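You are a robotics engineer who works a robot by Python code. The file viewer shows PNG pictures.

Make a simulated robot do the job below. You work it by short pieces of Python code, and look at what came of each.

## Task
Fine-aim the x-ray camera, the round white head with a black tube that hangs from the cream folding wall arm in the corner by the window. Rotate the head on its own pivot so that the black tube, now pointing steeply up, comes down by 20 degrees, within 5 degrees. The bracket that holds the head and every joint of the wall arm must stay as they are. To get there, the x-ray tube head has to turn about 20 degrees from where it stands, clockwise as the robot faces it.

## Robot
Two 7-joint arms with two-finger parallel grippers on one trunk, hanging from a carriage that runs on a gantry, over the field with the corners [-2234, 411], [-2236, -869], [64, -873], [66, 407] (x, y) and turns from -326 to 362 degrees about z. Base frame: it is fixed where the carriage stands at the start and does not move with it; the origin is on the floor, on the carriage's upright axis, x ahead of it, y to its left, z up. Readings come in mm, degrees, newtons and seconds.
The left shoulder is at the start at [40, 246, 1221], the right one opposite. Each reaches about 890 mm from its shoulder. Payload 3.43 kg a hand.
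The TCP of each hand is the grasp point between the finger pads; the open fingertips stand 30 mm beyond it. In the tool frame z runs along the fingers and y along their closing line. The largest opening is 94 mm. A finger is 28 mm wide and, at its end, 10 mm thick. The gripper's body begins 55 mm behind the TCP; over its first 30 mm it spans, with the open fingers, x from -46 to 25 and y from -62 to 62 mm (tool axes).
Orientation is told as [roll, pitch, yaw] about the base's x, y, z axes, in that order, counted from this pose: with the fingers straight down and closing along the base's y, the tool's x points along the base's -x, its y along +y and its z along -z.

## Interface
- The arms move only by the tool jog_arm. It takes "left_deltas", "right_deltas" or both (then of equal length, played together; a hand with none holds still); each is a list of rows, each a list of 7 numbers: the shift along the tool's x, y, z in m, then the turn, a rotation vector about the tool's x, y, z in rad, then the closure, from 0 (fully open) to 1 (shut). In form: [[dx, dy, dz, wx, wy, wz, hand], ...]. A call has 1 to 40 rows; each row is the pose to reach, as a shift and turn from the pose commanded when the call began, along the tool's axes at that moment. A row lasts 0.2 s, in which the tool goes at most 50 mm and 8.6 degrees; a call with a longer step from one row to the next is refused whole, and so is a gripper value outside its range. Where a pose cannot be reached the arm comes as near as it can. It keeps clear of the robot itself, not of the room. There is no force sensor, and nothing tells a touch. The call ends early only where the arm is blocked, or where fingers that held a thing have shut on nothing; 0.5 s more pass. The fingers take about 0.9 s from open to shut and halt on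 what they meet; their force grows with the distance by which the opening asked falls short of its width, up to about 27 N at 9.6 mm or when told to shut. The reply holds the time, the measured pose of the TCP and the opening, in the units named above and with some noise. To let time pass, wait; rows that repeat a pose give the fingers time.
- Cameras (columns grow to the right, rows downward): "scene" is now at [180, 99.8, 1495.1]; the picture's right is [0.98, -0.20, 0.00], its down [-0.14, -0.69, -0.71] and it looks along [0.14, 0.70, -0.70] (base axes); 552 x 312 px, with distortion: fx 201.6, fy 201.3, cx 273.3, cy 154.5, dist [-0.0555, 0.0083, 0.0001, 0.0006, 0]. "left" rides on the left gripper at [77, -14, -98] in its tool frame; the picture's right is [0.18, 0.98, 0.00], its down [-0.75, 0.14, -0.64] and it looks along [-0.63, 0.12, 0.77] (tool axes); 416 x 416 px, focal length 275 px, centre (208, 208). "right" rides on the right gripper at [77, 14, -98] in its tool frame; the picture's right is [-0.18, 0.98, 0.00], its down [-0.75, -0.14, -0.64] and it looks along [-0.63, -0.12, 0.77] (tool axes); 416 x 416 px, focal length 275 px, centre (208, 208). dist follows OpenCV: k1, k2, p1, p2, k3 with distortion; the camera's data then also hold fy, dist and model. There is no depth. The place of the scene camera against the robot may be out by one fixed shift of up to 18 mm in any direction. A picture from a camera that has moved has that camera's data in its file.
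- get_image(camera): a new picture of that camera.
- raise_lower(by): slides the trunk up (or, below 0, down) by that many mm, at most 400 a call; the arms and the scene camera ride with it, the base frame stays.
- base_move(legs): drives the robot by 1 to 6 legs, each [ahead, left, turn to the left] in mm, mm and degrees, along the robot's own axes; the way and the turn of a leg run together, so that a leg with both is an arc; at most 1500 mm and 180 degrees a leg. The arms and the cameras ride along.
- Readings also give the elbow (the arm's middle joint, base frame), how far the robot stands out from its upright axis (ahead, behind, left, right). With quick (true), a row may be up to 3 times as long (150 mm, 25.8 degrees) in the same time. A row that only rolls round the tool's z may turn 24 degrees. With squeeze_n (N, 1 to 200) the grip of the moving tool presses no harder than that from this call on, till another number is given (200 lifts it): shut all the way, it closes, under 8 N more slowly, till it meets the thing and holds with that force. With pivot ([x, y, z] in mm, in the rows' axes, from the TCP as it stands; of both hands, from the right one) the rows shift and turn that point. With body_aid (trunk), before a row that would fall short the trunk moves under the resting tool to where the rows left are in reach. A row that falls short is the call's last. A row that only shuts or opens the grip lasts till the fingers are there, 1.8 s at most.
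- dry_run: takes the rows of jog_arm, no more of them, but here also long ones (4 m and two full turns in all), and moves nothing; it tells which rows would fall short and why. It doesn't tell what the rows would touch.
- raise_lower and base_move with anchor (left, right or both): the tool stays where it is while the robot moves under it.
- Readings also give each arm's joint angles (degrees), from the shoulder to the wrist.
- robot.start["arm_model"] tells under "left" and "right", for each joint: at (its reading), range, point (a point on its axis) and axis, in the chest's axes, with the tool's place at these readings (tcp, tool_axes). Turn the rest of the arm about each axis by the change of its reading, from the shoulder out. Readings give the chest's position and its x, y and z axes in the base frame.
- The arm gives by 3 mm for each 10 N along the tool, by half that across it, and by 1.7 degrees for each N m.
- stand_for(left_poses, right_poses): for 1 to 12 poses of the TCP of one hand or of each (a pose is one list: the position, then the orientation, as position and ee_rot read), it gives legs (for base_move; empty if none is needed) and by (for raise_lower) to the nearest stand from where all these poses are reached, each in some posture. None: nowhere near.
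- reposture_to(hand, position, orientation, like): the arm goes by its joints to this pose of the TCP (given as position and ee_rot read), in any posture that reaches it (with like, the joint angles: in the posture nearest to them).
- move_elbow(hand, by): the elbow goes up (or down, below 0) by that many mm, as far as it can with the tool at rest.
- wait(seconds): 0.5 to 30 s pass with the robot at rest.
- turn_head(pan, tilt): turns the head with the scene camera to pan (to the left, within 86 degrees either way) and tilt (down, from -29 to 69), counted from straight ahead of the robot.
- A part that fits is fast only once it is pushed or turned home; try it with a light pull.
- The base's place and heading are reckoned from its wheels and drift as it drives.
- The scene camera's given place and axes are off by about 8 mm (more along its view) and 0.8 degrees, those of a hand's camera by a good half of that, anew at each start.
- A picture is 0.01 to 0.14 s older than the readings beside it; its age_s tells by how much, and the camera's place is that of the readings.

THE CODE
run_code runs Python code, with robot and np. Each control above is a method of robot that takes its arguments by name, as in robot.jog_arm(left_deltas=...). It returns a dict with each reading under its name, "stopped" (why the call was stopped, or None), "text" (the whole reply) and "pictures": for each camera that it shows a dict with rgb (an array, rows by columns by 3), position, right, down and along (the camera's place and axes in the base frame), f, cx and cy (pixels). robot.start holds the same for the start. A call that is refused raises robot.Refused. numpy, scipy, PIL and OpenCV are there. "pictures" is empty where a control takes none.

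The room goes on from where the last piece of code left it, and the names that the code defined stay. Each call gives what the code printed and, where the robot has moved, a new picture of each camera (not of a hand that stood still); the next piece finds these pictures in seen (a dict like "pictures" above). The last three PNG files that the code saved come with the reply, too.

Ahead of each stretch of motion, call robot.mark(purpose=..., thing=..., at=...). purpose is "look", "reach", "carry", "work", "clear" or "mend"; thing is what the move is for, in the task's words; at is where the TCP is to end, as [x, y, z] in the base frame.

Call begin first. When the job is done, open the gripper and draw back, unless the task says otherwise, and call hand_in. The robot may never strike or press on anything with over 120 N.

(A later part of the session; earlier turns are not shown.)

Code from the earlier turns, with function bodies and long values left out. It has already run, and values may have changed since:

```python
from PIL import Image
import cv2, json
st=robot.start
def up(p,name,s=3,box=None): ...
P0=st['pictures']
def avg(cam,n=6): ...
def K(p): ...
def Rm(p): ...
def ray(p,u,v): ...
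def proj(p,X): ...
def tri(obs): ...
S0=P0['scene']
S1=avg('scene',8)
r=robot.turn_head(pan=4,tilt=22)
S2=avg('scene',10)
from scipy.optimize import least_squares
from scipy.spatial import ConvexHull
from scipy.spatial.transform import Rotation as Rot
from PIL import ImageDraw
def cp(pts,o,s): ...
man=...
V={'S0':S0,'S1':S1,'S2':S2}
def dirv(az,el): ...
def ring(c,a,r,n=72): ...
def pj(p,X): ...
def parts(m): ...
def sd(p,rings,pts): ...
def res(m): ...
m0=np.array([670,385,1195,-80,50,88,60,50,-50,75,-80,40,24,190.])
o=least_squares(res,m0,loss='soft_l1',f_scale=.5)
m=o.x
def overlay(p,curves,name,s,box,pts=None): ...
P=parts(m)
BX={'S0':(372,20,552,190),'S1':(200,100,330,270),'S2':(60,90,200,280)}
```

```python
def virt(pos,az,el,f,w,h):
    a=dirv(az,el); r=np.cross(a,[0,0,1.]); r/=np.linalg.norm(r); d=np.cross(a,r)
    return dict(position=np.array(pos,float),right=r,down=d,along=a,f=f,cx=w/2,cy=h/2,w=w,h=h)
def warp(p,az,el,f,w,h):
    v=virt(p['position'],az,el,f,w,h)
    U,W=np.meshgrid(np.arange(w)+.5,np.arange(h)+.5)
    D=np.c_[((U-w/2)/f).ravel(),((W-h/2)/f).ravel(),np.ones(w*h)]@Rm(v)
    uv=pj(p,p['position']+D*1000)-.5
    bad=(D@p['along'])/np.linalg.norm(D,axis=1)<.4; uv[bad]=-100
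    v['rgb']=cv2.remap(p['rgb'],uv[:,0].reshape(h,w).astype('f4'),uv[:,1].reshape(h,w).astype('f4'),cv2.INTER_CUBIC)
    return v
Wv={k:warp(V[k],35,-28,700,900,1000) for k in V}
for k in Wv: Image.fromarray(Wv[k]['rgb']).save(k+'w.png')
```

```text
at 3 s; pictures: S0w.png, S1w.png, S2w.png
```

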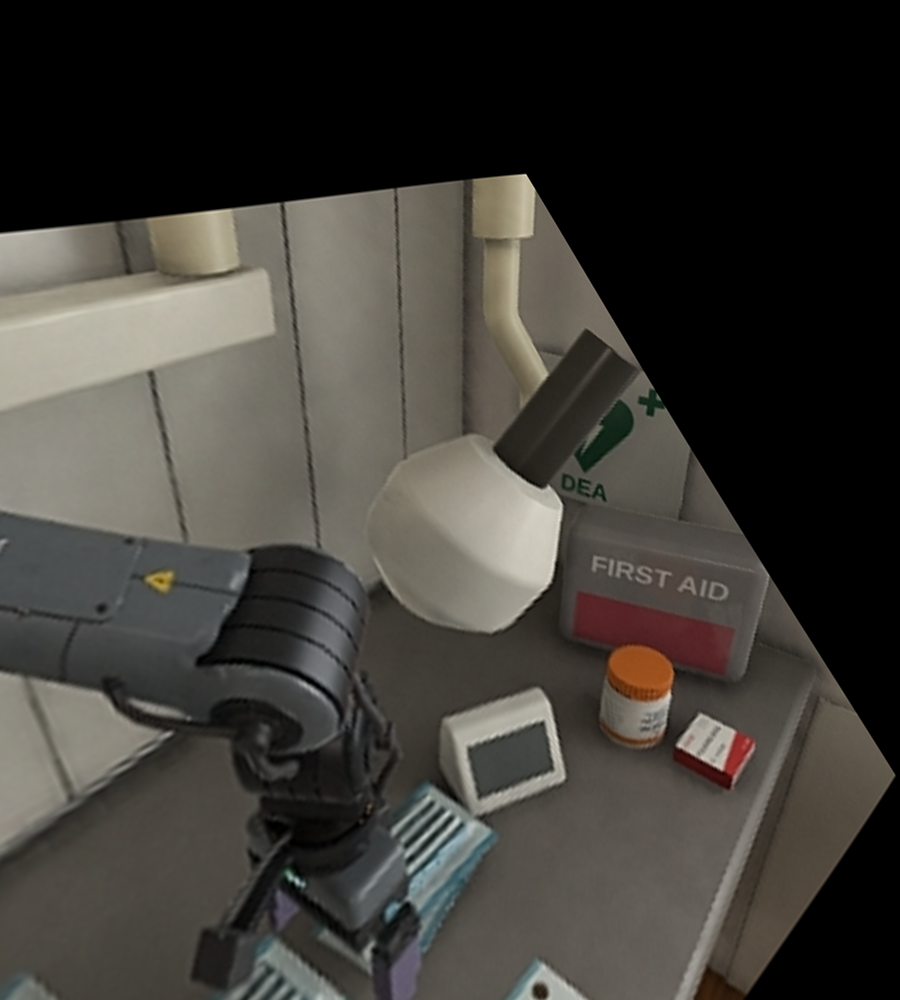

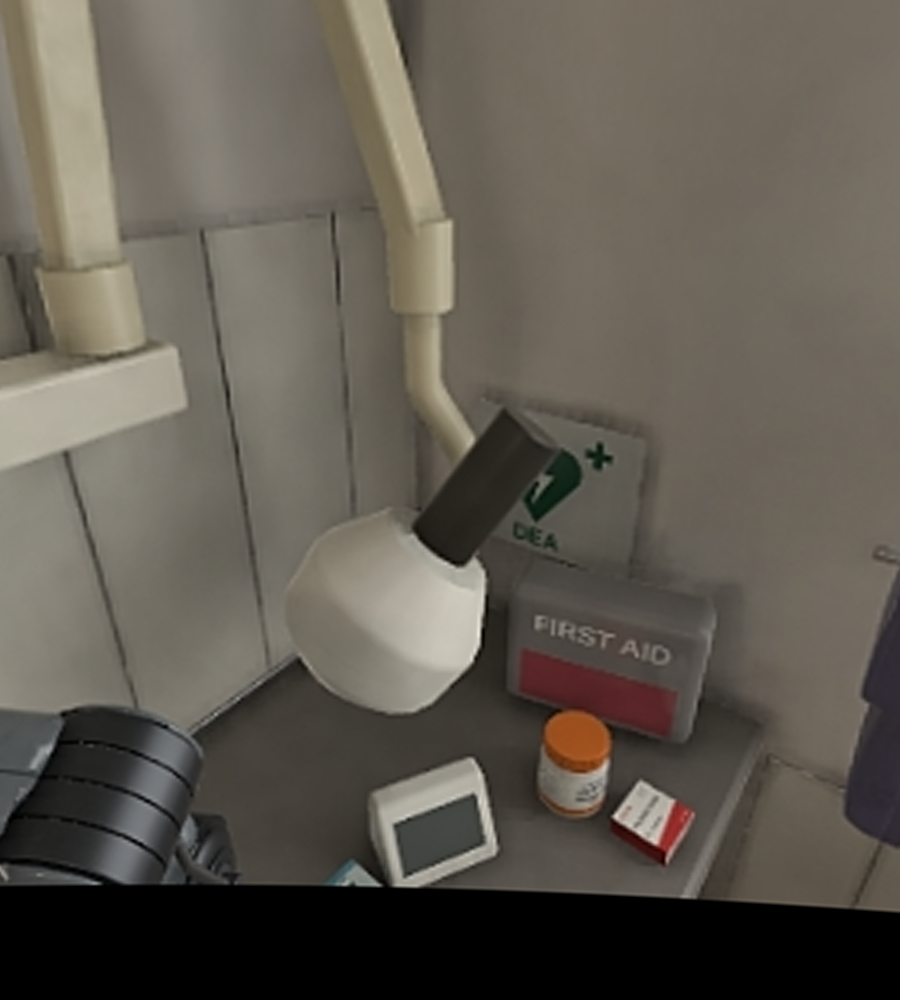

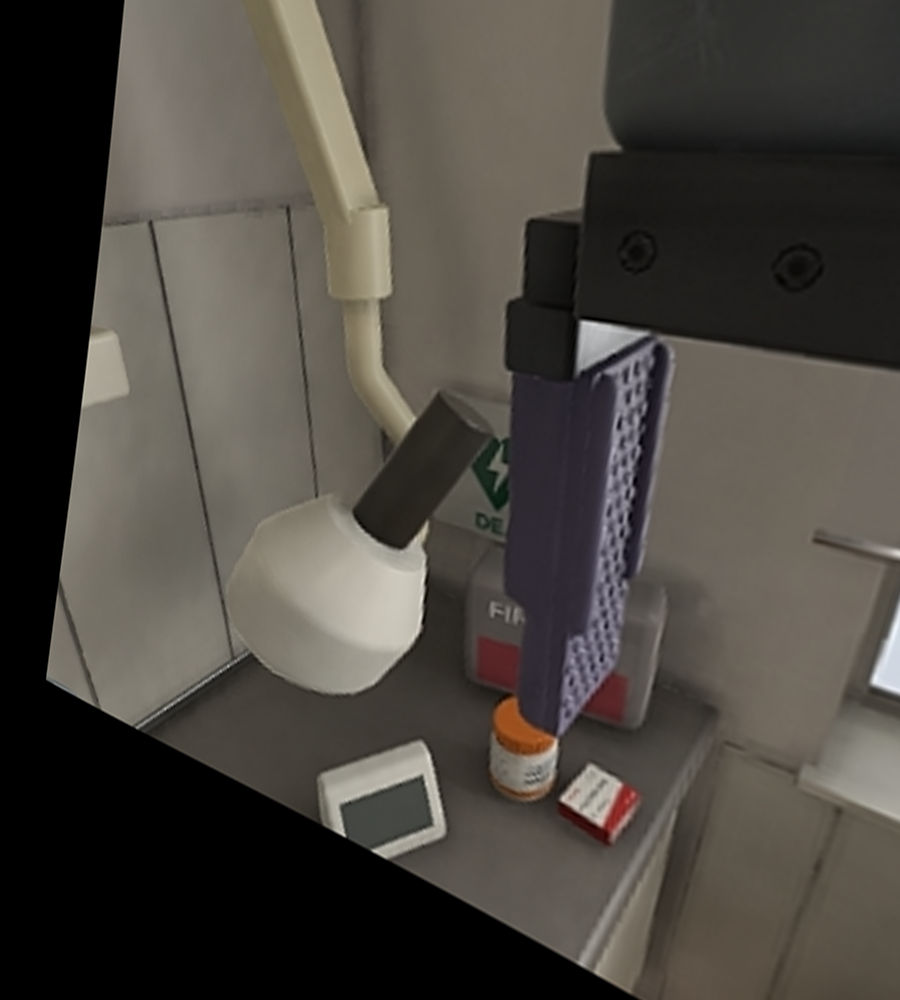

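```python
F={'collar':[(503,237),(423,310),(361,295)],
'bend':[(502,320),(424,388),(366,373)],
'tip':[(613,350),(532,429),(467,412)],
'tbase':[(520,467),(441,545),(380,528)],
'hc':[(465,534),(387,612),(327,596)],
'scrTR':[(541,721),(473,794),(422,776)],
'scrTL':[(467,745),(395,823),(340,805)],
'scrBR':[(552,768),(484,843),(432,823)],
'boxB':[(731,788),(666,864),(610,844)],
'boxT':[(699,712),(642,780),(591,762)],
'boxC':[(712,742),(648,814),(594,794)],
'redTL':[(579,593),(521,650),(477,635)],
'redBR':[(724,676),(667,738),(622,723)],
'F':[(600,566),(541,623),(497,608)],
'D':[(572,485),(524,535),(485,522)],
'beamB':[(274,333),(187,407),(129,393)],
'post':[(197,262),(100,340),None],
'cross':[(651,403),(599,457),None],
'corner':[(818,697),(768,757),(723,742)],
'pan1':[None,(203,230),(151,221)],
'pan2':[None,(332,214),(288,207)],
'rod':[None,(879,553),(818,538)]}
for n,l in F.items():
    X,e=tri([(Wv[k],*uv) for k,uv in zip(['S0','S1','S2'],l) if uv]); print(n,np.round(X),e)
```

```text
collar [ 766.  450. 1405.] [array([1., 2.]), array([-0.5, -1.6]), array([-0.6, -0.3])]
bend [ 767.  450. 1330.] [array([-0.2, -0. ]), array([ 0.5, -0.3]), array([-0.3,  0.3])]
tip [ 762.  330. 1319.] [array([1. , 2.4]), array([ 0.3, -1.4]), array([-1.3, -1. ])]
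tbase [ 698.  382. 1215.] [array([1.2, 2.4]), array([-0.2, -0.7]), array([-1.1, -1.7])]
hc [ 653.  412. 1155.] [array([1.6, 2.8]), array([-0.8,  0.1]), array([-0.7, -2.9])]
scrTR [692. 337. 925.] [array([1. , 2.7]), array([ 0.8, -0.7]), array([-1.7, -2.1])]
scrTL [610. 378. 936.] [array([1.7, 3.3]), array([-0.5, -0.2]), array([-1. , -3.3])]
scrBR [675. 312. 886.] [array([1.1, 2.6]), array([ 0.6, -1.2]), array([-1.5, -1.5])]
boxB [767. 147. 878.] [array([1.1, 2.4]), array([ 0.6, -0.7]), array([-1.5, -1.8])]
boxT [847. 207. 886.] [array([1.9, 2.7]), array([-0.5, -1.6]), array([-1.2, -1.2])]
boxC [794. 180. 903.] [array([0.6, 1.5]), array([ 0.7, -1. ]), array([-1.2, -0.6])]
redTL [877. 386. 969.] [array([-0.2,  0.4]), array([ 1. , -0.5]), array([-0.8,  0.1])]
redBR [922. 202. 890.] [array([0.4, 2.1]), array([ 1.9, -0.5]), array([-2.2, -1.6])]
F [ 898.  371. 1005.] [array([-0.5,  0.2]), array([ 1.6, -0.5]), array([-1.1,  0.3])]
D [1040.  480. 1027.] [array([1. , 1.5]), array([-0.1, -1.7]), array([-0.8,  0.2])]
beamB [ 608.  595. 1329.] [array([0.9, 1.6]), array([-0.4,  0.1]), array([-0.5, -1.6])]
post [ 561.  626. 1395.] [array([0.6, 0.6]), array([-0.6, -0.6])]
cross [1037.  379. 1178.] [array([1.2, 1.1]), array([-1.2, -1.1])]
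corner [1026.   97.  829.] [array([1.4, 2.5]), array([ 0.7, -1.1]), array([-2. , -1.5])]
pan1 [ 730.  696. 1456.] [array([-0.1,  1. ]), array([ 0., -1.])]
pan2 [ 940.  720. 1452.] [array([-0.1,  0.8]), array([ 0.1, -0.8])]
rod [1026.   54. 1155.] [array([-0.1,  0.4]), array([ 0.1, -0.4])]
at 3 s; pictures: none, as the robot has not moved
```

```python
def hint(o):
    A=np.zeros((2,2));b=np.zeros(2)
    for p,u,v in o:
        d=ray(p,u,v)[:2];d/=np.linalg.norm(d);M=np.eye(2)-np.outer(d,d);A+=M;b+=M@p['position'][:2]
    X=np.linalg.solve(A,b)
    return X,[p['position'][2]+ray(p,u,v)[2]*np.linalg.norm(X-p['position'][:2])/np.linalg.norm(ray(p,u,v)[:2]) for p,u,v in o]
print(hint([(Wv['S0'],539,405),(Wv['S2'],413,530)]))
ims=[]
for k in V:
    d=np.array([770,420,1260])-V[k]['position']; az=np.degrees(np.arctan2(d[1],d[0])); el=np.degrees(np.arcsin(d[2]/np.linalg.norm(d)))
    ims.append(warp(V[k],az,el,1600,560,900)['rgb'])
im=np.hstack(ims).astype(float); Image.fromarray(np.clip(255*(im/220)**.8,0,255).astype('u1')).save('br.png')
R_0=np.diag([-1.,1,-1])
def Rof(rpy): return Rot.from_euler('xyz',rpy,degrees=True).as_matrix()@R_0
def rpy(R): return Rot.from_matrix(R@R_0.T).as_euler('xyz',degrees=True)
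def rows(p0,R0,poses,g):
    g=np.broadcast_to(g,len(poses))
    return [list(map(float,np.r_[R0.T@(p-p0)/1000,Rot.from_matrix(R0.T@R).as_rotvec(),gg])) for (p,R),gg in zip(poses,g)]
def graspR(az,el):
    x=dirv(az,el); z=dirv(az+90,0); return np.c_[x,np.cross(z,x),z]
pL=np.array(r['left_position']); RL=Rof(r['left_ee_rot'])
Rg=graspR(-45,53); print(rpy(Rg), np.degrees(Rot.from_matrix(RL.T@Rg).as_rotvec()))
G=np.array([740,348,1283.])
print(robot.stand_for(left_poses=[list(G-Rg[:,2]*150)+list(rpy(Rg)),list(G)+list(rpy(Rg)),list(G+[27,-27,-40])+list(rpy(graspR(-45,33)))]))
```

```text
(array([790.71174502, 415.69484756]), [np.float64(1243.4090457930922), np.float64(1155.5712494317477)])
[-90.  53. 135.] [-93.29406954  81.05755555 123.14832699]
{'stopped': None, 'text': 'legs: [[65.6, -74.5, 0.0]]\nby: 0.0', 'legs': [[65.6, -74.5, 0.0]], 'by': 0.0, 'pictures': {}}
at 3 s; pictures: scene, br.png
```

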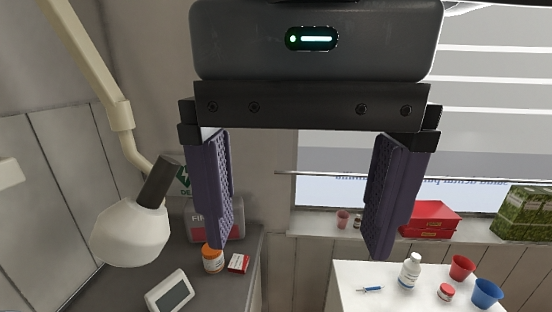

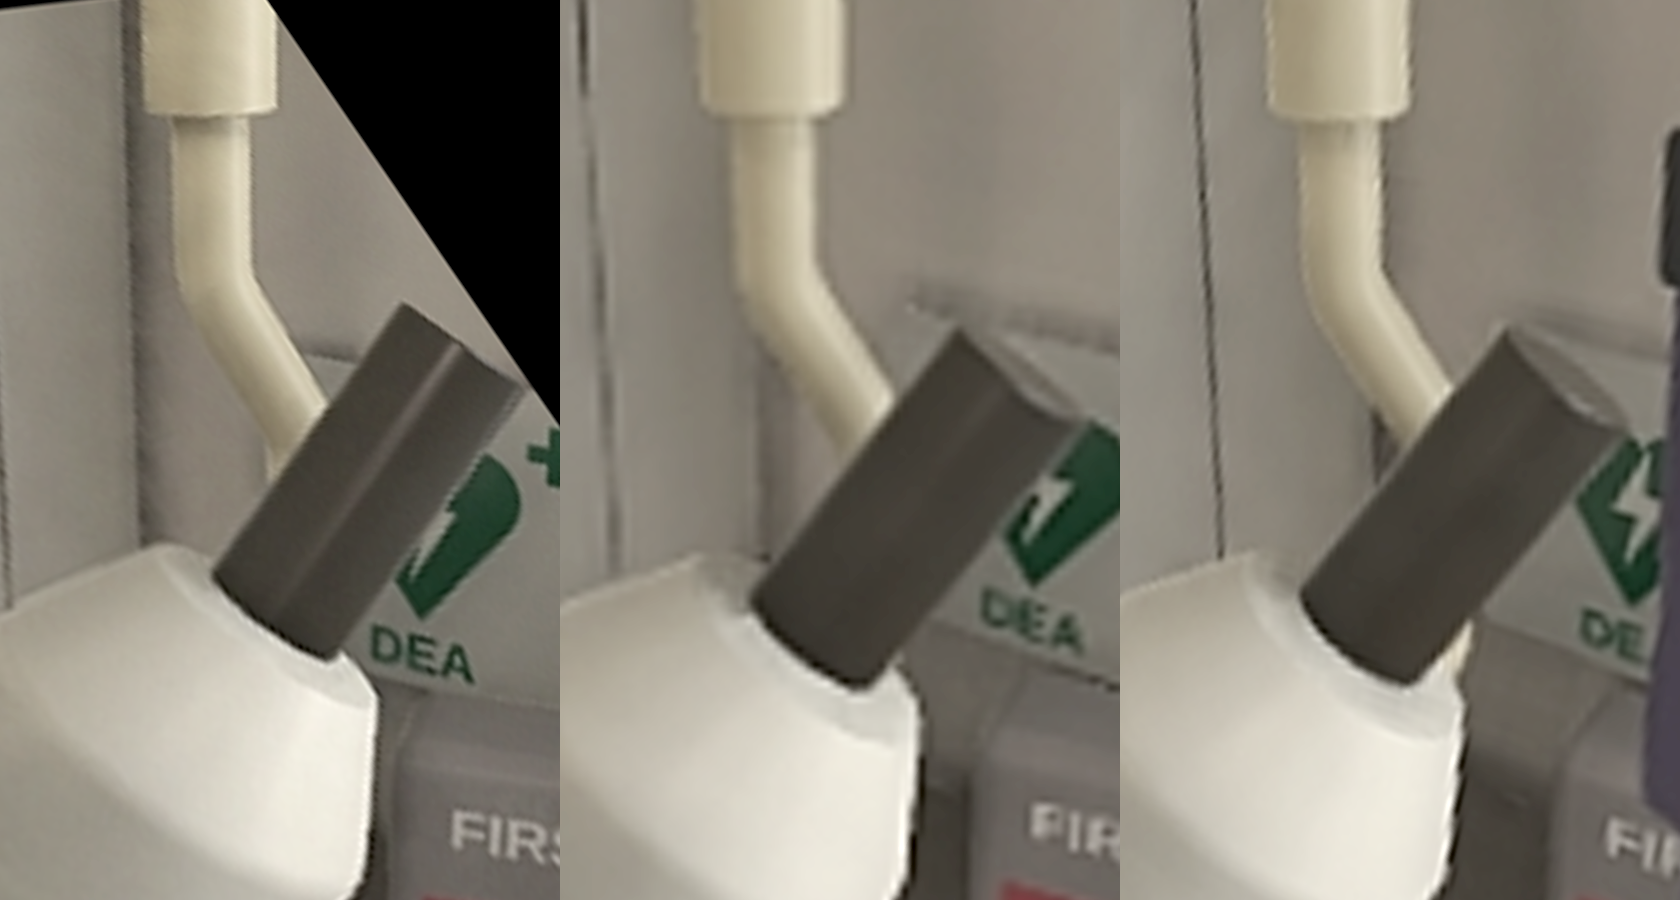

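```python
AM=st['arm_model']
def fk(hand,q,chest=(0.4,0.9,1220.5),yaw=0):
    M=AM[hand]; R=np.eye(3); t=np.zeros(3); pts=[]
    for i in range(7):
        p=np.array(M['point'][i]); a=np.array(M['axis'][i]); a/=np.linalg.norm(a)
        pts.append(R@p+t)
        Ri=Rot.from_rotvec(a*np.radians(q[i]-M['at'][i])).as_matrix()
        t=t+R@(p-Ri@p); R=R@Ri
    Z=Rot.from_euler('z',yaw,degrees=True).as_matrix()
    return Z@(R@np.array(M['tcp'])+t)+chest, Z@R@np.array(M['tool_axes']).T, np.array(pts)@Z.T+chest
def ik(hand,p,R,q0,w=.02,**k):
    lo,hi=np.array(AM[hand]['range']).T
    def f(q):
        a,b,_=fk(hand,q,**k); return np.r_[a-p,Rot.from_matrix(b@R.T).as_rotvec()*300,w*(q-q0)]
    o=least_squares(f,np.clip(q0,lo+1,hi-1),bounds=(lo,hi),max_nfev=60); return o.x,np.linalg.norm(o.fun[:6])
rng=np.random.default_rng(0)
lo,hi=np.array(AM['left']['range']).T
for name,p_,R_ in [('pre',G-Rg[:,2]*170,Rg),('g',G,Rg),('pre-70',G-graspR(-70,53)[:,2]*170,graspR(-70,53))]:
    print(name)
    for i in range(8):
        q,e=ik('left',p_,R_,np.array(st['left_joint angles']) if i==0 else rng.uniform(lo,hi))
        if e<3 or i==0: print(np.round(q),round(e,1),np.round(fk('left',q)[2][3]))
```

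```text
pre
[-54. 147.  66. 100. -84. -60. -35.] 114.6 [ 292.  408. 1384.]
[  86.   34.  -73.  105.  -14. -115. -128.] 0.4 [ 337.  414. 1209.]
[  86.   34.  -74.  105.  -13. -115. -129.] 0.3 [ 337.  414. 1210.]
[ 50. -23. -17.  97.  81. -14.  84.] 0.0 [ 294.  106. 1043.]
[  86.   34.  -73.  105.  -14. -115. -128.] 0.4 [ 337.  414. 1209.]
[  87.   35.  -74.  105.  -12. -115. -129.] 0.1 [ 336.  415. 1211.]
g
[-66. 147.  73.  77. -69. -69. -58.] 28.1 [ 319.  406. 1334.]
[ 95.  36. -80.  78. -43. -87. -98.] 0.0 [ 331.  421. 1253.]
[ 76.  23. -64.  69.  76. -71. 143.] 0.0 [ 357.  353. 1155.]
[ 86.  32. -83.  75.  58. -85. 172.] 0.1 [ 343.  401. 1201.]
pre-70
[ 83.  56. -82. 125.  57. -87. 172.] 0.3 [ 254.  511. 1198.]
[  64.   56.  -51.  127.    6.  -86. -154.] 0.0 [ 235.  516. 1145.]
[ 41. -23.  -3. 125.  62. -48.  70.] 0.0 [ 267.  113. 1005.]
[  58.   51.  -36.  127.  -31.  -86. -130.] 0.0 [ 247.  498. 1120.]
[ 45.   5. -22. 123.  84. -59.  82.] 0.0 [ 299.  264. 1000.]
[  57.   50.  -34.  127.  -34.  -86. -128.] 0.1 [ 249.  496. 1118.]
at 3 s; pictures: none, as the robot has not moved
```

```python
def onz(p,u,v,z):
    d=ray(p,u,v); return p['position']+d*(z-p['position'][2])/d[2]
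for uv,z in [((178,225),1329),((1187,147),1329),((125,148),1390),((1205,75),1390)]:
    print(np.round(onz(S0,uv[0]/3,uv[1]/3,z)))
C=np.array([665,412,1160.]); a0=dirv(-45,53)
def gR(a,axaz):
    w=dirv(axaz,0); z=w-a*(w@a); z/=np.linalg.norm(z); return np.c_[a,np.cross(z,a),z]
q0=np.array(st['left_joint angles'])
for bx,by,yaw in [(0,0,0),(60,-100,0),(60,-200,0),(60,-300,0),(60,-350,0),(0,-250,0),(60,-200,20),(60,-300,-20),(60,-400,-20)]:
  for axaz in (0,22,45):
    R_=gR(a0,axaz); Q=Rot.from_rotvec(dirv(axaz,0)*np.radians(20)).as_matrix()
    out=[];q=np.array([-50,130,60,90,-50,-30,0.])
    for p_,RR in [(G-R_[:,2]*130,R_),(G,R_),(C+Q@(G-C),Q@R_)]:
        q,e=ik('left',p_,RR,q,chest=np.array([bx,by,1220.5]),yaw=yaw); out.append((np.round(q).astype(int).tolist(),round(e)))
    print(bx,by,yaw,axaz,*out)
```

```text
[-197.  597. 1329.]
[ 612.  593. 1329.]
[-169.  562. 1390.]
[ 589.  576. 1390.]
0 0 0 0 ([-31, 133, 54, 106, -61, -23, -57], 0) ([-45, 141, 50, 84, -43, -21, -68], 0) ([-50, 147, 52, 87, -49, -35, -76], 0)
0 0 0 22 ([-44, 147, 62, 104, -84, -42, -33], 10) ([-54, 147, 59, 81, -59, -44, -59], 0) ([-66, 147, 71, 80, -60, -58, -82], 13)
0 0 0 45 ([-66, 147, 78, 90, -84, -71, -45], 88) ([-66, 147, 73, 77, -69, -69, -58], 28) ([-66, 147, 67, 79, -59, -67, -81], 56)
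60 -100 0 0 ([-19, 113, 49, 114, -63, -21, -71], 0) ([-37, 123, 46, 94, -42, -20, -80], 0) ([-38, 130, 42, 100, -42, -35, -85], 0)
60 -100 0 22 ([-29, 132, 49, 118, -79, -42, -37], 0) ([-37, 134, 40, 96, -49, -41, -61], 0) ([-43, 145, 37, 95, -54, -47, -65], 0)
60 -100 0 45 ([-35, 147, 40, 111, -84, -49, -19], 53) ([-46, 147, 41, 88, -71, -54, -36], 0) ([-59, 147, 53, 82, -73, -62, -59], 0)
60 -200 0 0 ([-8, 105, 37, 105, -57, -16, -89], 0) ([-32, 119, 37, 84, -34, -10, -90], 0) ([-33, 122, 32, 94, -30, -27, -99], 0)
60 -200 0 22 ([-20, 114, 40, 115, -62, -44, -66], 0) ([-35, 123, 35, 90, -35, -36, -80], 0) ([-40, 132, 31, 91, -35, -45, -87], 0)
60 -200 0 45 ([-33, 145, 31, 109, -84, -52, -16], 0) ([-37, 147, 17, 87, -47, -46, -43], 0) ([-47, 147, 26, 82, -50, -50, -63], 0)
60 -300 0 0 ([-32, 97, 66, 89, -59, -12, -110], 0) ([-50, 112, 63, 67, -38, -3, -110], 0) ([-50, 109, 58, 81, -30, -21, -122], 0)
60 -300 0 22 ([1, 132, -7, 108, -26, -29, -70], 0) ([-28, 135, 3, 79, -14, -20, -70], 0) ([-34, 143, 0, 83, -15, -30, -76], 0)
60 -300 0 45 ([-22, 137, 13, 107, -53, -54, -42], 0) ([-36, 142, 7, 79, -28, -40, -55], 0) ([-44, 147, 8, 76, -31, -41, -67], 0)
60 -350 0 0 ([-19, 98, 50, 80, -54, -5, -115], 0) ([-47, 116, 51, 56, -32, 8, -109], 0) ([-44, 111, 46, 74, -25, -12, -122], 0)
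60 -350 0 22 ([0, 135, -16, 102, -15, -23, -71], 0) ([-31, 136, -4, 71, -7, -13, -67], 0) ([-36, 144, -7, 76, -7, -25, -75], 0)
60 -350 0 45 ([-19, 143, -3, 103, -37, -49, -45], 0) ([-38, 144, -3, 72, -20, -34, -52], 0) ([-46, 147, 0, 69, -23, -36, -67], 0)
0 -250 0 0 ([-20, 111, 38, 88, -45, -8, -95], 0) ([-47, 127, 42, 61, -27, 2, -92], 0) ([-44, 128, 35, 74, -22, -16, -102], 0)
0 -250 0 22 ([-22, 120, 30, 100, -42, -37, -76], 0) ([-44, 132, 31, 70, -25, -24, -80], 0) ([-48, 140, 25, 72, -25, -32, -87], 0)
0 -250 0 45 ([-36, 142, 28, 96, -62, -53, -39], 0) ([-48, 147, 19, 67, -35, -38, -55], 0) ([-57, 147, 29, 62, -35, -43, -78], 0)
60 -200 20 0 ([-36, 136, 47, 90, -33, -5, -79], 0) ([-63, 147, 69, 60, -32, -4, -95], 0) ([-64, 147, 66, 72, -29, -22, -106], 0)
60 -200 20 22 ([-38, 147, 45, 99, -42, -34, -59], 0) ([-66, 147, 70, 69, -31, -32, -92], 6) ([-66, 147, 65, 76, -26, -42, -107], 30)
60 -200 20 45 ([-66, 147, 78, 93, -64, -68, -62], 16) ([-66, 147, 66, 75, -28, -54, -89], 36) ([-66, 147, 61, 79, -24, -54, -107], 67)
60 -300 -20 0 ([37, 147, -55, 102, -9, 10, -81], 0) ([21, 129, -46, 83, -8, 8, -82], 0) ([16, 133, -47, 96, -3, -12, -94], 0)
60 -300 -20 22 ([33, 147, -50, 118, -16, -26, -73], 0) ([18, 130, -43, 92, -12, -21, -78], 0) ([6, 131, -40, 97, -11, -34, -89], 0)
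60 -300 -20 45 ([8, 147, -35, 121, -41, -52, -37], 0) ([-7, 140, -38, 94, -20, -42, -49], 0) ([-20, 143, -34, 93, -25, -44, -56], 0)
60 -400 -20 0 ([35, 139, -61, 82, -3, 22, -85], 0) ([15, 121, -46, 59, -3, 23, -85], 0) ([15, 127, -53, 77, 4, 1, -97], 0)
60 -400 -20 22 ([24, 147, -63, 103, 3, -15, -74], 0) ([8, 128, -51, 73, 2, -8, -75], 0) ([-2, 130, -49, 81, 4, -23, -86], 0)
60 -400 -20 45 ([7, 147, -54, 110, -11, -46, -54], 0) ([-7, 133, -47, 78, -6, -33, -58], 0) ([-21, 135, -43, 78, -9, -37, -66], 0)
at 3 s; pictures: none, as the robot has not moved
```

```python
robot.mark(purpose="look",thing="free room to the right of the robot",at=st['left_position'])
r=robot.turn_head(pan=-75,tilt=25)
S3=avg('scene',3); up(S3,'s3.png',3)
print(r['right_position'],r['right_ee_rot'])
```

```text
[391.6, 10.5, 1456.0] [0.1, 0.1, 0.1]
at 5 s; pictures: scene, s3.png
```

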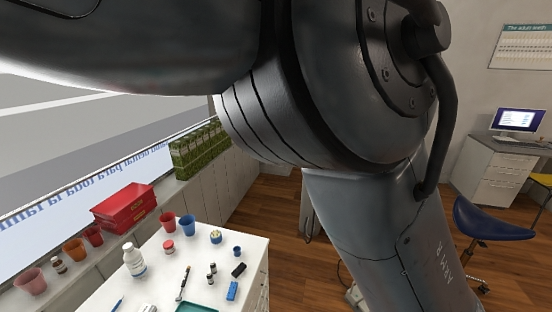

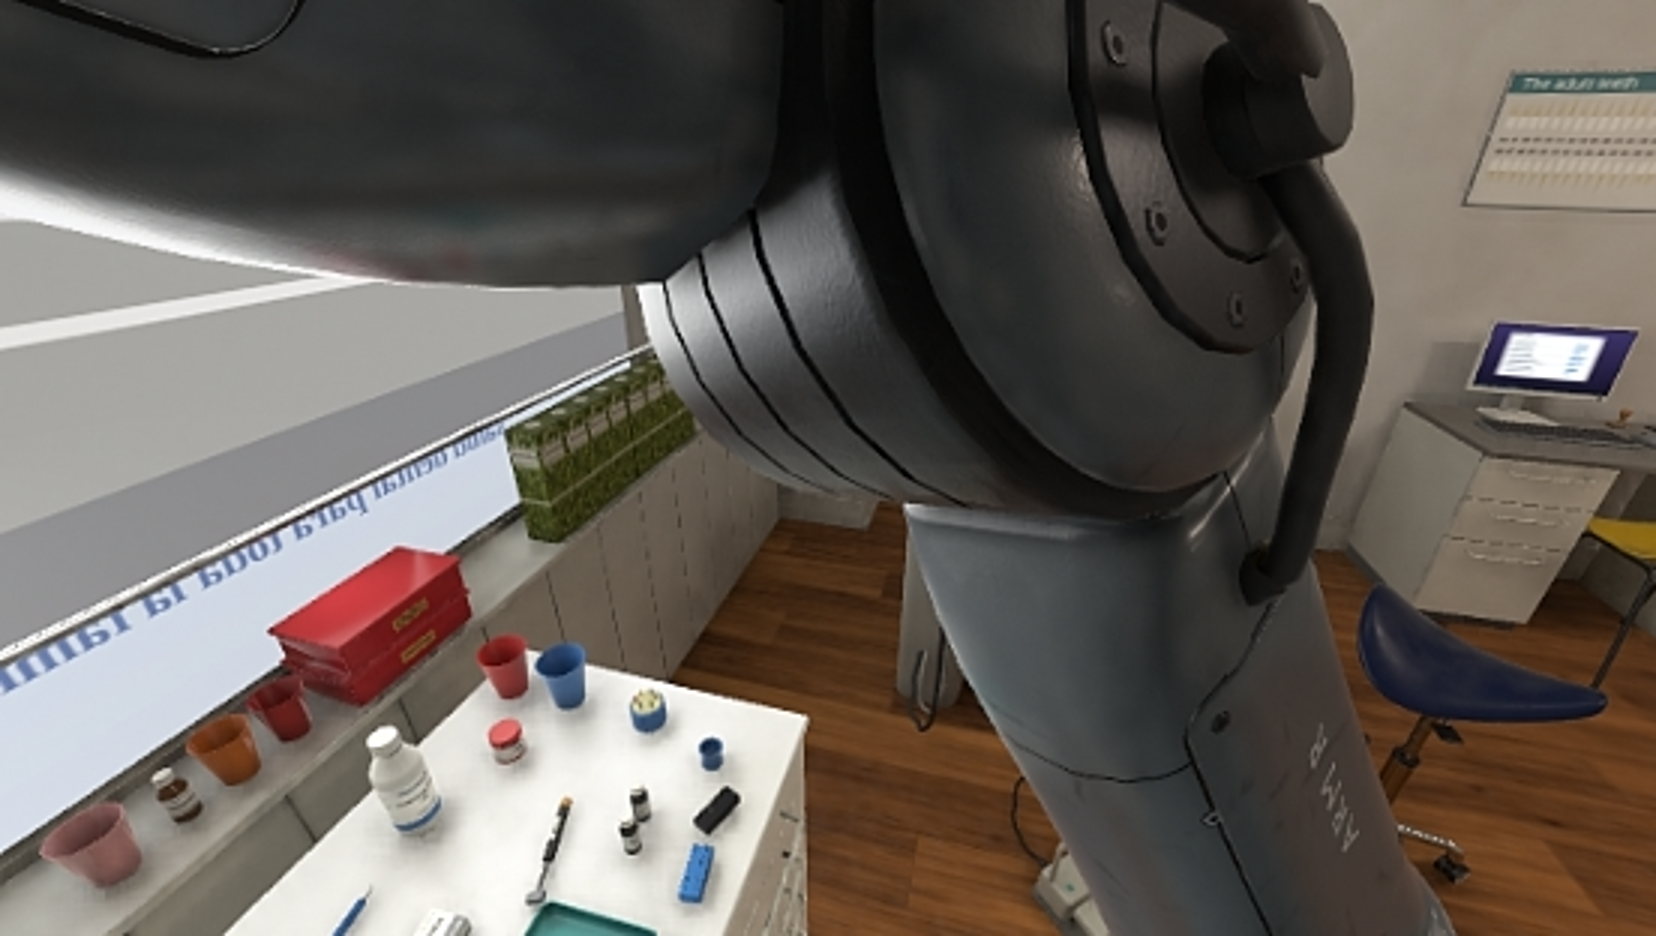

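```python
robot.mark(purpose="reach",thing="black tube of the x-ray tube head",at=[414,21,1000])
robot.turn_head(pan=42,tilt=20)
r=robot.base_move(legs=[[52,-320,0]])
print(r['text'])
S4=avg('scene',10); print({a:(b if a!='rgb' else b.shape) for a,b in S4.items()})
up(S4,'s4.png',3)
def look(p,X,f,w,h):
    d=np.array(X)-p['position']; return warp(p,np.degrees(np.arctan2(d[1],d[0])),np.degrees(np.arcsin(d[2]/np.linalg.norm(d))),f,w,h)
W4=look(S4,[720,410,1260],1800,1000,1100); Image.fromarray(W4['rgb']).save('s4w.png')
```

```text
time_s: 9.6
left_position: [409.7, 23.9, 999.3]
left_ee_rot: [0.0, 0.0, 0.4]
left_opening: 93.8
left_joint angles: [-32.8, 120.5, 29.6, 131.3, -67.9, 14.2, 150.2]
left_elbow: [212.5, 210.9, 1362.0]
right_position: [444.1, -306.1, 1456.2]
right_ee_rot: [0.1, 0.1, 0.2]
right_opening: 93.9
right_joint angles: [154.5, 2.0, -128.3, 60.5, 56.6, 115.2, -77.5]
right_elbow: [259.2, -549.4, 1519.9]
trunk travel left (down, up): [-374.0, 407.0]
robot x, y, heading: [54.0, -320.6, 0.4]
stands out: [455.0, 94.0, 613.0, 319.0]
chest position: [52.8, -317.7, 1220.8]
chest axes: [[1.0, 0.0056, 0.0], [-0.0056, 1.0, -0.0003], [0.0, 0.0003, 1.0]]
head pan, tilt: [42.1, 20.0]
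{'position': array([ 301.4, -237.5, 1543.8]), 'right': array([ 6.742e-01, -7.385e-01,  2.000e-04]), 'down': array([-0.2521, -0.2305, -0.9398]), 'along': array([ 0.6941,  0.6336, -0.3416]), 'f': 201.6, 'cx': 273.3, 'cy': 154.5, 'fy': 201.3, 'dist': array([-0.0555,  0.0083,  0.0001,  0.0006,  0.    ]), 'model': 'radial', 'age_s': 0.05, 'rgb': (312, 552, 3)}
at 10 s; pictures: scene, right, left, s4.png, s4w.png
```

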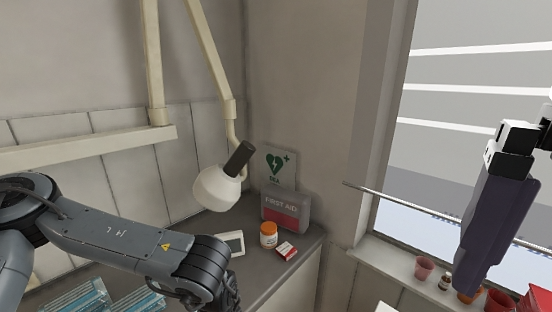

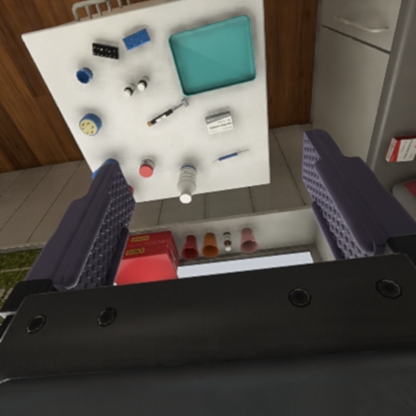

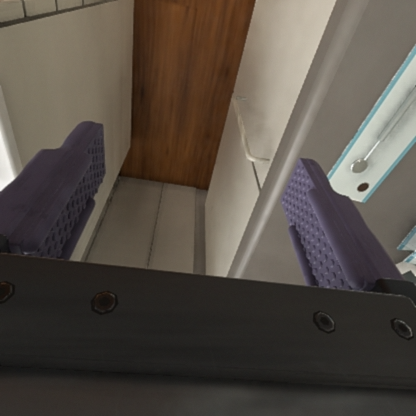

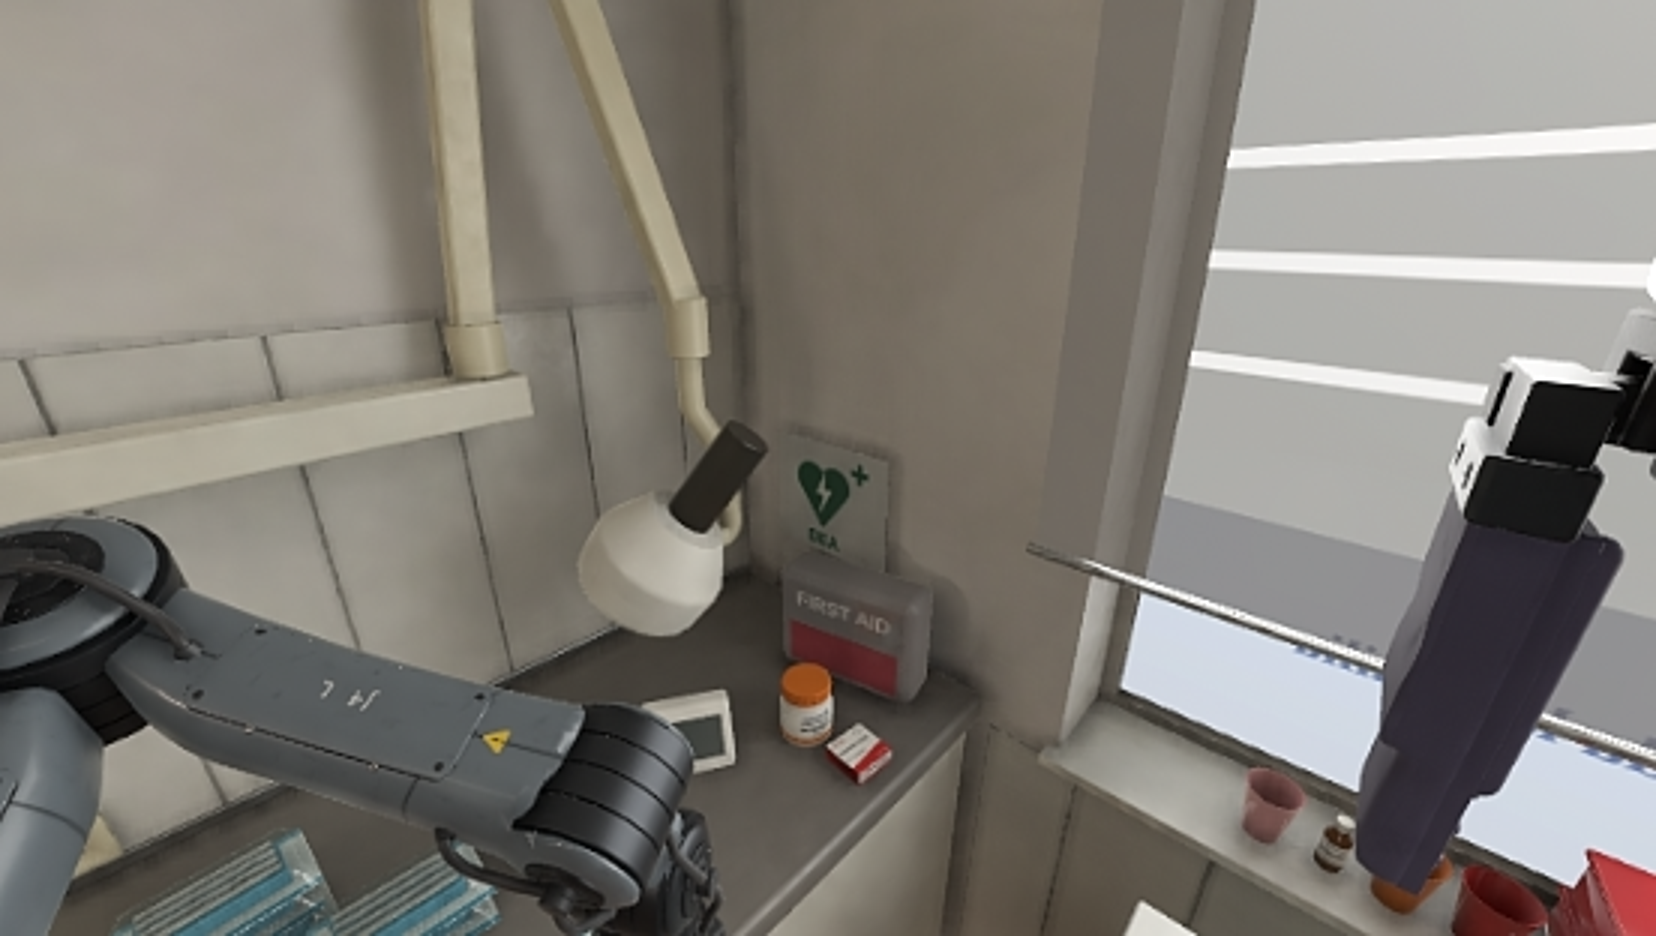

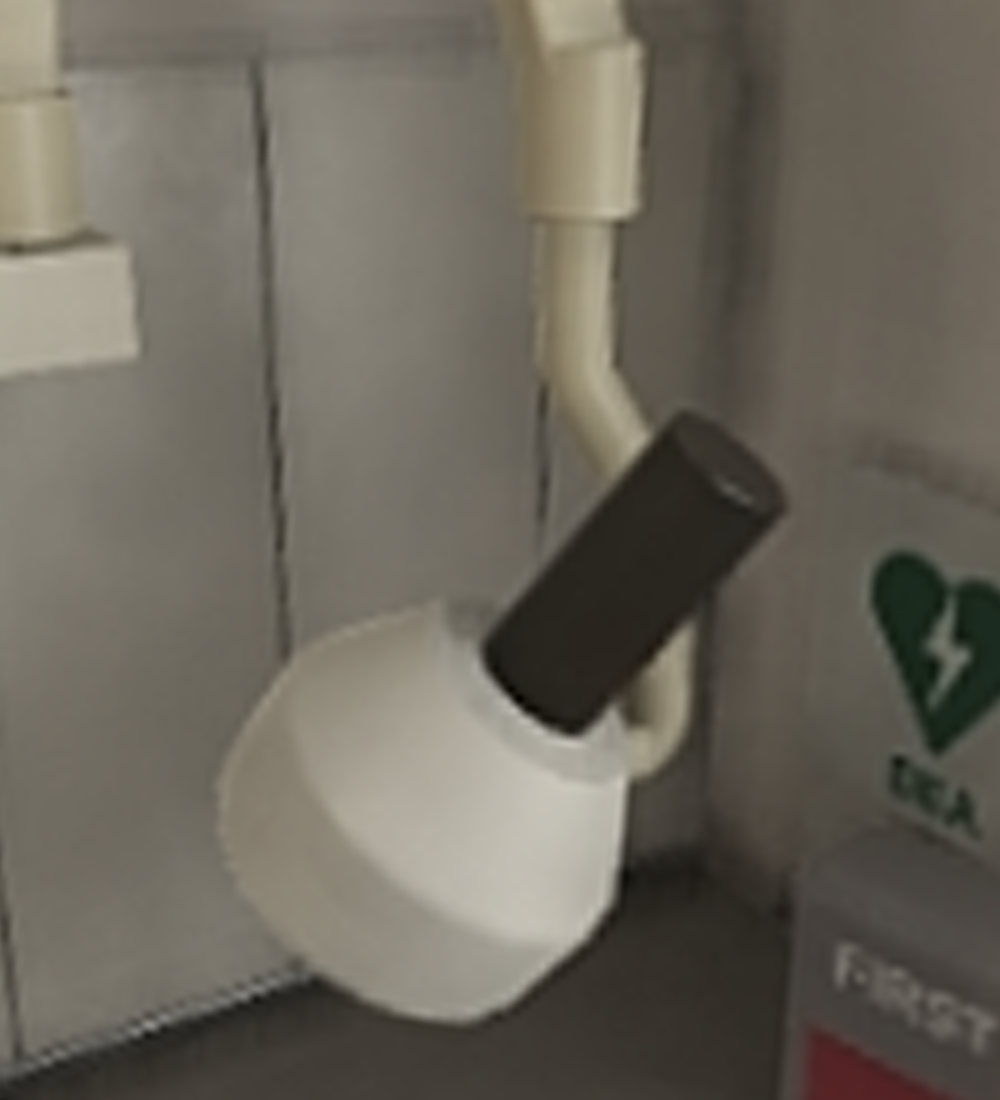

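```python
F4={'collar':(578,213),'bend':(578,378),'tip':(731,460),'tbase':(535,690),'hc':(425,815),'beamB':(139,356)}
for n,uv4 in F4.items():
    X,e=tri([(Wv[k],*uv) for k,uv in zip(['S0','S1','S2'],F[n]) if uv]+[(W4,*uv4)]); print(n,np.round(X),e)
print(hint([(Wv['S0'],539,405),(Wv['S2'],413,530),(W4,662,690)]))
for n,uv4 in {'cross':(860,474),'boxB':(861,783),'redTL':(791,619),'redBR':(895,700),'rod':(1032,546),'pan2':(571,309)}.items():
    X,e=tri([(Wv[k],*uv) for k,uv in zip(['S0','S1','S2'],F[n]) if uv]+[(S4,uv4[0]/3,uv4[1]/3)]); print(n,np.round(X),e)
```

```text
collar [ 803.  476. 1396.] [array([-2.6,  4.6]), array([ 1.1, -3.5]), array([ 4.9, -1.2]), array([-7.3, -0.2])]
bend [ 805.  476. 1316.] [array([-3.8,  3.2]), array([ 2.1, -1.6]), array([ 5.1, -0. ]), array([-6.9, -3.9])]
tip [ 797.  347. 1306.] [array([-2.7,  4.8]), array([ 1.6, -3.6]), array([ 4.1, -2.1]), array([-7.3,  0.9])]
tbase [ 733.  405. 1192.] [array([-2.7,  6.1]), array([ 1.4, -2.2]), array([ 4.7, -1.9]), array([-6.8, -5.7])]
hc [ 692.  443. 1119.] [array([-3. ,  6.9]), array([ 1.4, -2.2]), array([ 6.6, -3.5]), array([-9.5, -5.1])]
beamB [ 633.  629. 1316.] [array([-2.2,  3.7]), array([ 1.9, -2.2]), array([ 5.3, -2.9]), array([-9.2,  1.2])]
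(array([841.38550937, 446.50541369]), [np.float64(1221.7474266977308), np.float64(1121.0191154824988), np.float64(1145.734859581233)])
cross [1112.  405. 1147.] [array([-0.5,  2.9]), array([ 1.6, -3.7]), array([-0.3,  0.2])]
boxB [811. 154. 826.] [array([-2.4,  4.9]), array([ 1.9, -3.6]), array([ 4.1, -3. ]), array([-1. ,  0.3])]
redTL [932. 413. 921.] [array([-3.3,  2.6]), array([ 2.4, -2.7]), array([ 4.1, -1. ]), array([-0.9,  0.2])]
redBR [974. 212. 840.] [array([-2.7,  5.3]), array([ 2.8, -1.5]), array([ 2.1, -1.4]), array([-0.5, -0.7])]
rod [1068.   55. 1136.] [array([-0.9, -2.2]), array([ 2.4, -2.1]), array([-0.4,  1.1])]
pan2 [ 594.  369. 1494.] [array([22. , 14.5]), array([-24. ,   3.5]), array([ 0.5, -3.4])]
at 10 s; pictures: none, as the robot has not moved
```

```python
R4=avg('right',4); L4=avg('left',4)
CH=np.array(r['chest position'])
pL=np.array(r['left_position']); RL=Rof(r['left_ee_rot']); qL=np.array(r['left_joint angles'])
def camL(p,R):
    al=np.array([-0.63,0.12,0.77]);al/=np.linalg.norm(al); ri=np.array([.183,.983,0]); ri-=al*(ri@al); ri/=np.linalg.norm(ri)
    return dict(position=p+R@[77,-14,-98],right=R@ri,down=R@np.cross(al,ri),along=R@al,f=274.9,cx=208,cy=208)
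pts=np.array([[803,476,1396],[797,347,1306],[692,443,1119],[841,447,1150.]])
pS=np.array([655,125,1235.]); RS=graspR(-43,53)
print(camL(pS,RS)['position'],np.round(pj(camL(pS,RS),pts)))
for qi in ([-20,135,5,100,-40,-50,-50.],[0,110,20,110,-40,-50,-80.]):
    qS,e=ik('left',pS,RS,np.array(qi),chest=CH,yaw=.32); print(np.round(qS),e,np.round(fk('left',qS,CH)[2][3]))
N=22
tt=np.linspace(0,1,N+1)[1:]
path=[fk('left',qL+(qS-qL)*t,CH,.32) for t in tt]
for p_,R_,J in path: print(np.round(p_),np.round(R_[:,2],2),np.round(J[3]))
```

```text
[ 613.87772286   29.34905262 1304.9203446 ] [[ 56. -29.]
 [138.  22.]
 [134. 194.]
 [186. 123.]]
[-41. 147.  33. 106. -84. -54. -12.] 15.786831955868914 [ 307.   99. 1423.]
[-41. 147.  33. 106. -84. -54. -12.] 15.786833234036436 [ 307.   99. 1423.]
[ 424.   37. 1002.] [ 0.04  0.06 -1.  ] [ 217.  210. 1366.]
[ 438.   48. 1006.] [ 0.09  0.11 -0.99] [ 222.  205. 1370.]
[ 452.   59. 1010.] [ 0.13  0.17 -0.98] [ 226.  201. 1374.]
[ 465.   70. 1016.] [ 0.17  0.22 -0.96] [ 230.  197. 1378.]
[ 479.   80. 1022.] [ 0.22  0.28 -0.94] [ 234.  192. 1381.]
[ 492.   90. 1030.] [ 0.26  0.33 -0.91] [ 239.  188. 1385.]
[ 505.   99. 1038.] [ 0.3   0.38 -0.88] [ 243.  183. 1388.]
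[ 517.  108. 1047.] [ 0.33  0.43 -0.84] [ 247.  178. 1392.]
[ 530.  116. 1057.] [ 0.37  0.47 -0.8 ] [ 251.  173. 1395.]
[ 542.  123. 1068.] [ 0.41  0.51 -0.76] [ 256.  168. 1398.]
[ 554.  130. 1080.] [ 0.44  0.55 -0.71] [ 260.  163. 1401.]
[ 565.  135. 1092.] [ 0.48  0.59 -0.65] [ 264.  158. 1403.]
[ 577.  140. 1105.] [ 0.51  0.62 -0.6 ] [ 268.  153. 1406.]
[ 587.  144. 1118.] [ 0.54  0.65 -0.54] [ 273.  147. 1408.]
[ 598.  146. 1132.] [ 0.57  0.67 -0.48] [ 277.  142. 1411.]
[ 608.  148. 1147.] [ 0.59  0.69 -0.42] [ 281.  136. 1413.]
[ 618.  148. 1161.] [ 0.62  0.7  -0.35] [ 285.  130. 1415.]
[ 627.  147. 1176.] [ 0.64  0.71 -0.29] [ 289.  124. 1417.]
[ 636.  146. 1191.] [ 0.66  0.72 -0.22] [ 293.  119. 1419.]
[ 644.  143. 1207.] [ 0.68  0.72 -0.15] [ 297.  113. 1420.]
[ 652.  139. 1222.] [ 0.69  0.71 -0.09] [ 301.  106. 1422.]
[ 659.  134. 1237.] [ 0.71  0.71 -0.02] [ 304.  100. 1423.]
at 10 s; pictures: none, as the robot has not moved
```

```python
def Rzx(z,x):
    x=x-z*(x@z); x/=np.linalg.norm(x); return np.c_[x,np.cross(z,x),z]
for pS,zz,xx in [([675,150,1235.],dirv(38,0),dirv(-52,53)),([680,160,1240.],dirv(38,3),dirv(-52,45)),([680,140,1240.],dirv(35,3),dirv(-55,35)),([690,150,1240.],dirv(35,0),dirv(-55,25))]:
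    pS=np.array(pS);RS=Rzx(zz,xx)
    qS,e=ik('left',pS,RS,np.array([-20,135,5,100,-40,-50,-50.]),chest=CH,yaw=.32)
    print(np.round(camL(pS,RS)['position']),np.round(pj(camL(pS,RS),pts)).tolist(),np.round(qS),round(e,1))
```

```text
[ 619.   62. 1305.] [[5.0, -6.0], [103.0, 45.0], [108.0, 228.0], [158.0, 147.0]] [-35. 145.  22. 108. -59. -58. -29.] 0.0
[ 628.   63. 1299.] [[29.0, 42.0], [117.0, 74.0], [137.0, 249.0], [180.0, 165.0]] [-35. 145.  20. 106. -56. -60. -39.] 0.0
[ 629.   37. 1290.] [[32.0, 92.0], [109.0, 106.0], [155.0, 263.0], [184.0, 178.0]] [-34. 147.  18. 109. -54. -60. -48.] 0.0
[ 646.   41. 1285.] [[33.0, 119.0], [107.0, 120.0], [181.0, 268.0], [197.0, 177.0]] [-33. 147.  16. 106. -48. -55. -63.] 0.0
at 10 s; pictures: none, as the robot has not moved
```

```python
pS=np.array([680,160,1240.]); RS=Rzx(dirv(38,2),dirv(-52,45))
qS,e=ik('left',pS,RS,np.array([-20,135,5,100,-40,-50,-50.]),chest=CH,yaw=.32)
N=26
tt=np.linspace(0,1,N+1)[1:]; tt=.8*tt+.2*(3*tt**2-2*tt**3)
p00,R00,_=fk('left',qL,CH,.32)
def orth(R): return Rot.from_matrix(R).as_matrix()
path=[]
for t in tt:
    p_,R_,_=fk('left',qL+(qS-qL)*t,CH,.32); path.append((p_+(pL-p00)*(1-t),orth(R_)))
rw=rows(pL,RL,path,0)
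print(max(np.degrees(Rot.from_matrix(a[1].T@b[1]).magnitude()) for a,b in zip(path,path[1:])))
print(robot.dry_run(left_deltas=rw)['text'])
```

```text
8.855945397971022
left hand would fall short: row 25 (row 25: joint 2, 5 at its end (1 is at the shoulder); short by 13.0 mm and 333.0 degrees; another posture of the arm reaches the last pose; with body_aid the robot looks for a place from which the rows are in reach)
at 10 s; pictures: scene
```

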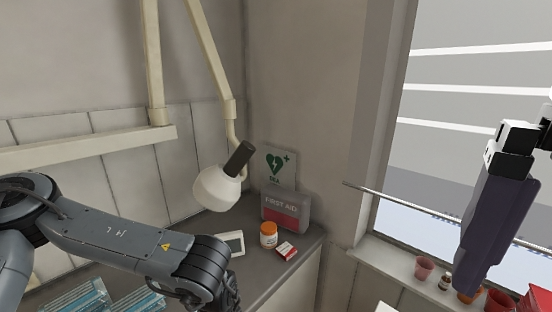

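```python
def rows(p0,R0,poses,g):
    g=np.broadcast_to(g,len(poses)); out=[]; prev=np.zeros(3)
    for (p,R),gg in zip(poses,g):
        w=Rot.from_matrix(R0.T@R).as_rotvec(); n=np.linalg.norm(w)
        if n>1e-6:
            w2=w*(n-2*np.pi)/n
            if np.linalg.norm(w2-prev)<np.linalg.norm(w-prev): w=w2
        prev=w; out.append(list(map(float,np.r_[R0.T@(p-p0)/1000,w,gg])))
    return out
N=28
tt=np.linspace(0,1,N+1)[1:]; tt=.8*tt+.2*(3*tt**2-2*tt**3)
path=[]
for t in tt:
    p_,R_,_=fk('left',qL+(qS-qL)*t,CH,.32); path.append((p_+(pL-p00)*(1-t),orth(R_)))
rw=rows(pL,RL,path,0)
print(np.round(np.degrees(np.linalg.norm(np.diff(np.array(rw)[:,3:6],axis=0),axis=1)),1),np.degrees(np.linalg.norm(rw[-1][3:6])))
print(robot.dry_run(left_deltas=rw)['text'])
```

```text
[6.1 6.4 6.7 6.9 7.1 7.3 7.5 7.7 7.9 8.  8.1 8.2 8.3 8.4 8.5 8.6 8.6 8.7
 8.8 8.8 8.9 8.9 9.  9.  9.  8.9 8.8] 185.15192606733015
every row is in reach
at 10 s; pictures: scene
```

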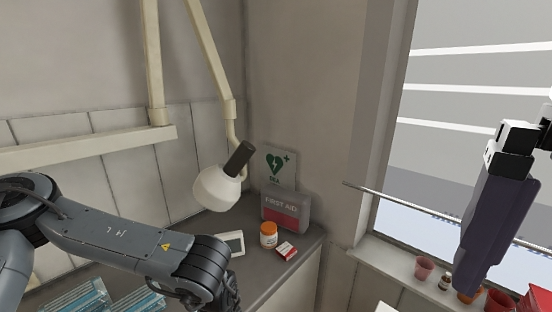

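```python
N=30
tt=np.linspace(0,1,N+1)[1:]; tt=.8*tt+.2*(3*tt**2-2*tt**3)
path=[]
for t in tt:
    p_,R_,_=fk('left',qL+(qS-qL)*t,CH,.32); path.append((p_+(pL-p00)*(1-t),orth(R_)))
rw=rows(pL,RL,path,0)
robot.mark(purpose="reach",thing="black tube of the x-ray tube head",at=[775,367,1267])
r=robot.jog_arm(left_deltas=rw)
print(r['text'])
L5=avg('left',8); S5=avg('scene',8)
up(L5,'l5.png',3); up(S5,'s5.png',3)
```

```text
time_s: 16.0
left_position: [682.2, 159.2, 1241.9]
left_ee_rot: [-92.8, 44.9, 126.2]
left_opening: 93.8
left_joint angles: [-37.8, 134.5, 30.0, 106.2, -55.0, -64.0, -52.7]
left_elbow: [263.2, 160.5, 1402.7]
right_position: [444.3, -306.4, 1456.2]
right_ee_rot: [0.1, 0.1, 0.2]
right_opening: 93.9
right_joint angles: [154.5, 2.0, -128.3, 60.5, 56.7, 115.1, -77.5]
right_elbow: [258.7, -551.0, 1520.9]
left joints allow a turn about the tool's z of: [130.0, -280.0]
trunk travel left (down, up): [-374.0, 407.0]
robot x, y, heading: [54.1, -321.0, 0.4]
stands out: [686.0, 94.0, 561.0, 319.0]
chest position: [53.0, -317.9, 1220.9]
chest axes: [[1.0, 0.0057, 0.0001], [-0.0057, 1.0, -0.0001], [-0.0001, 0.0001, 1.0]]
head pan, tilt: [42.1, 20.0]
at 16 s; pictures: scene, left, l5.png, s5.png
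```

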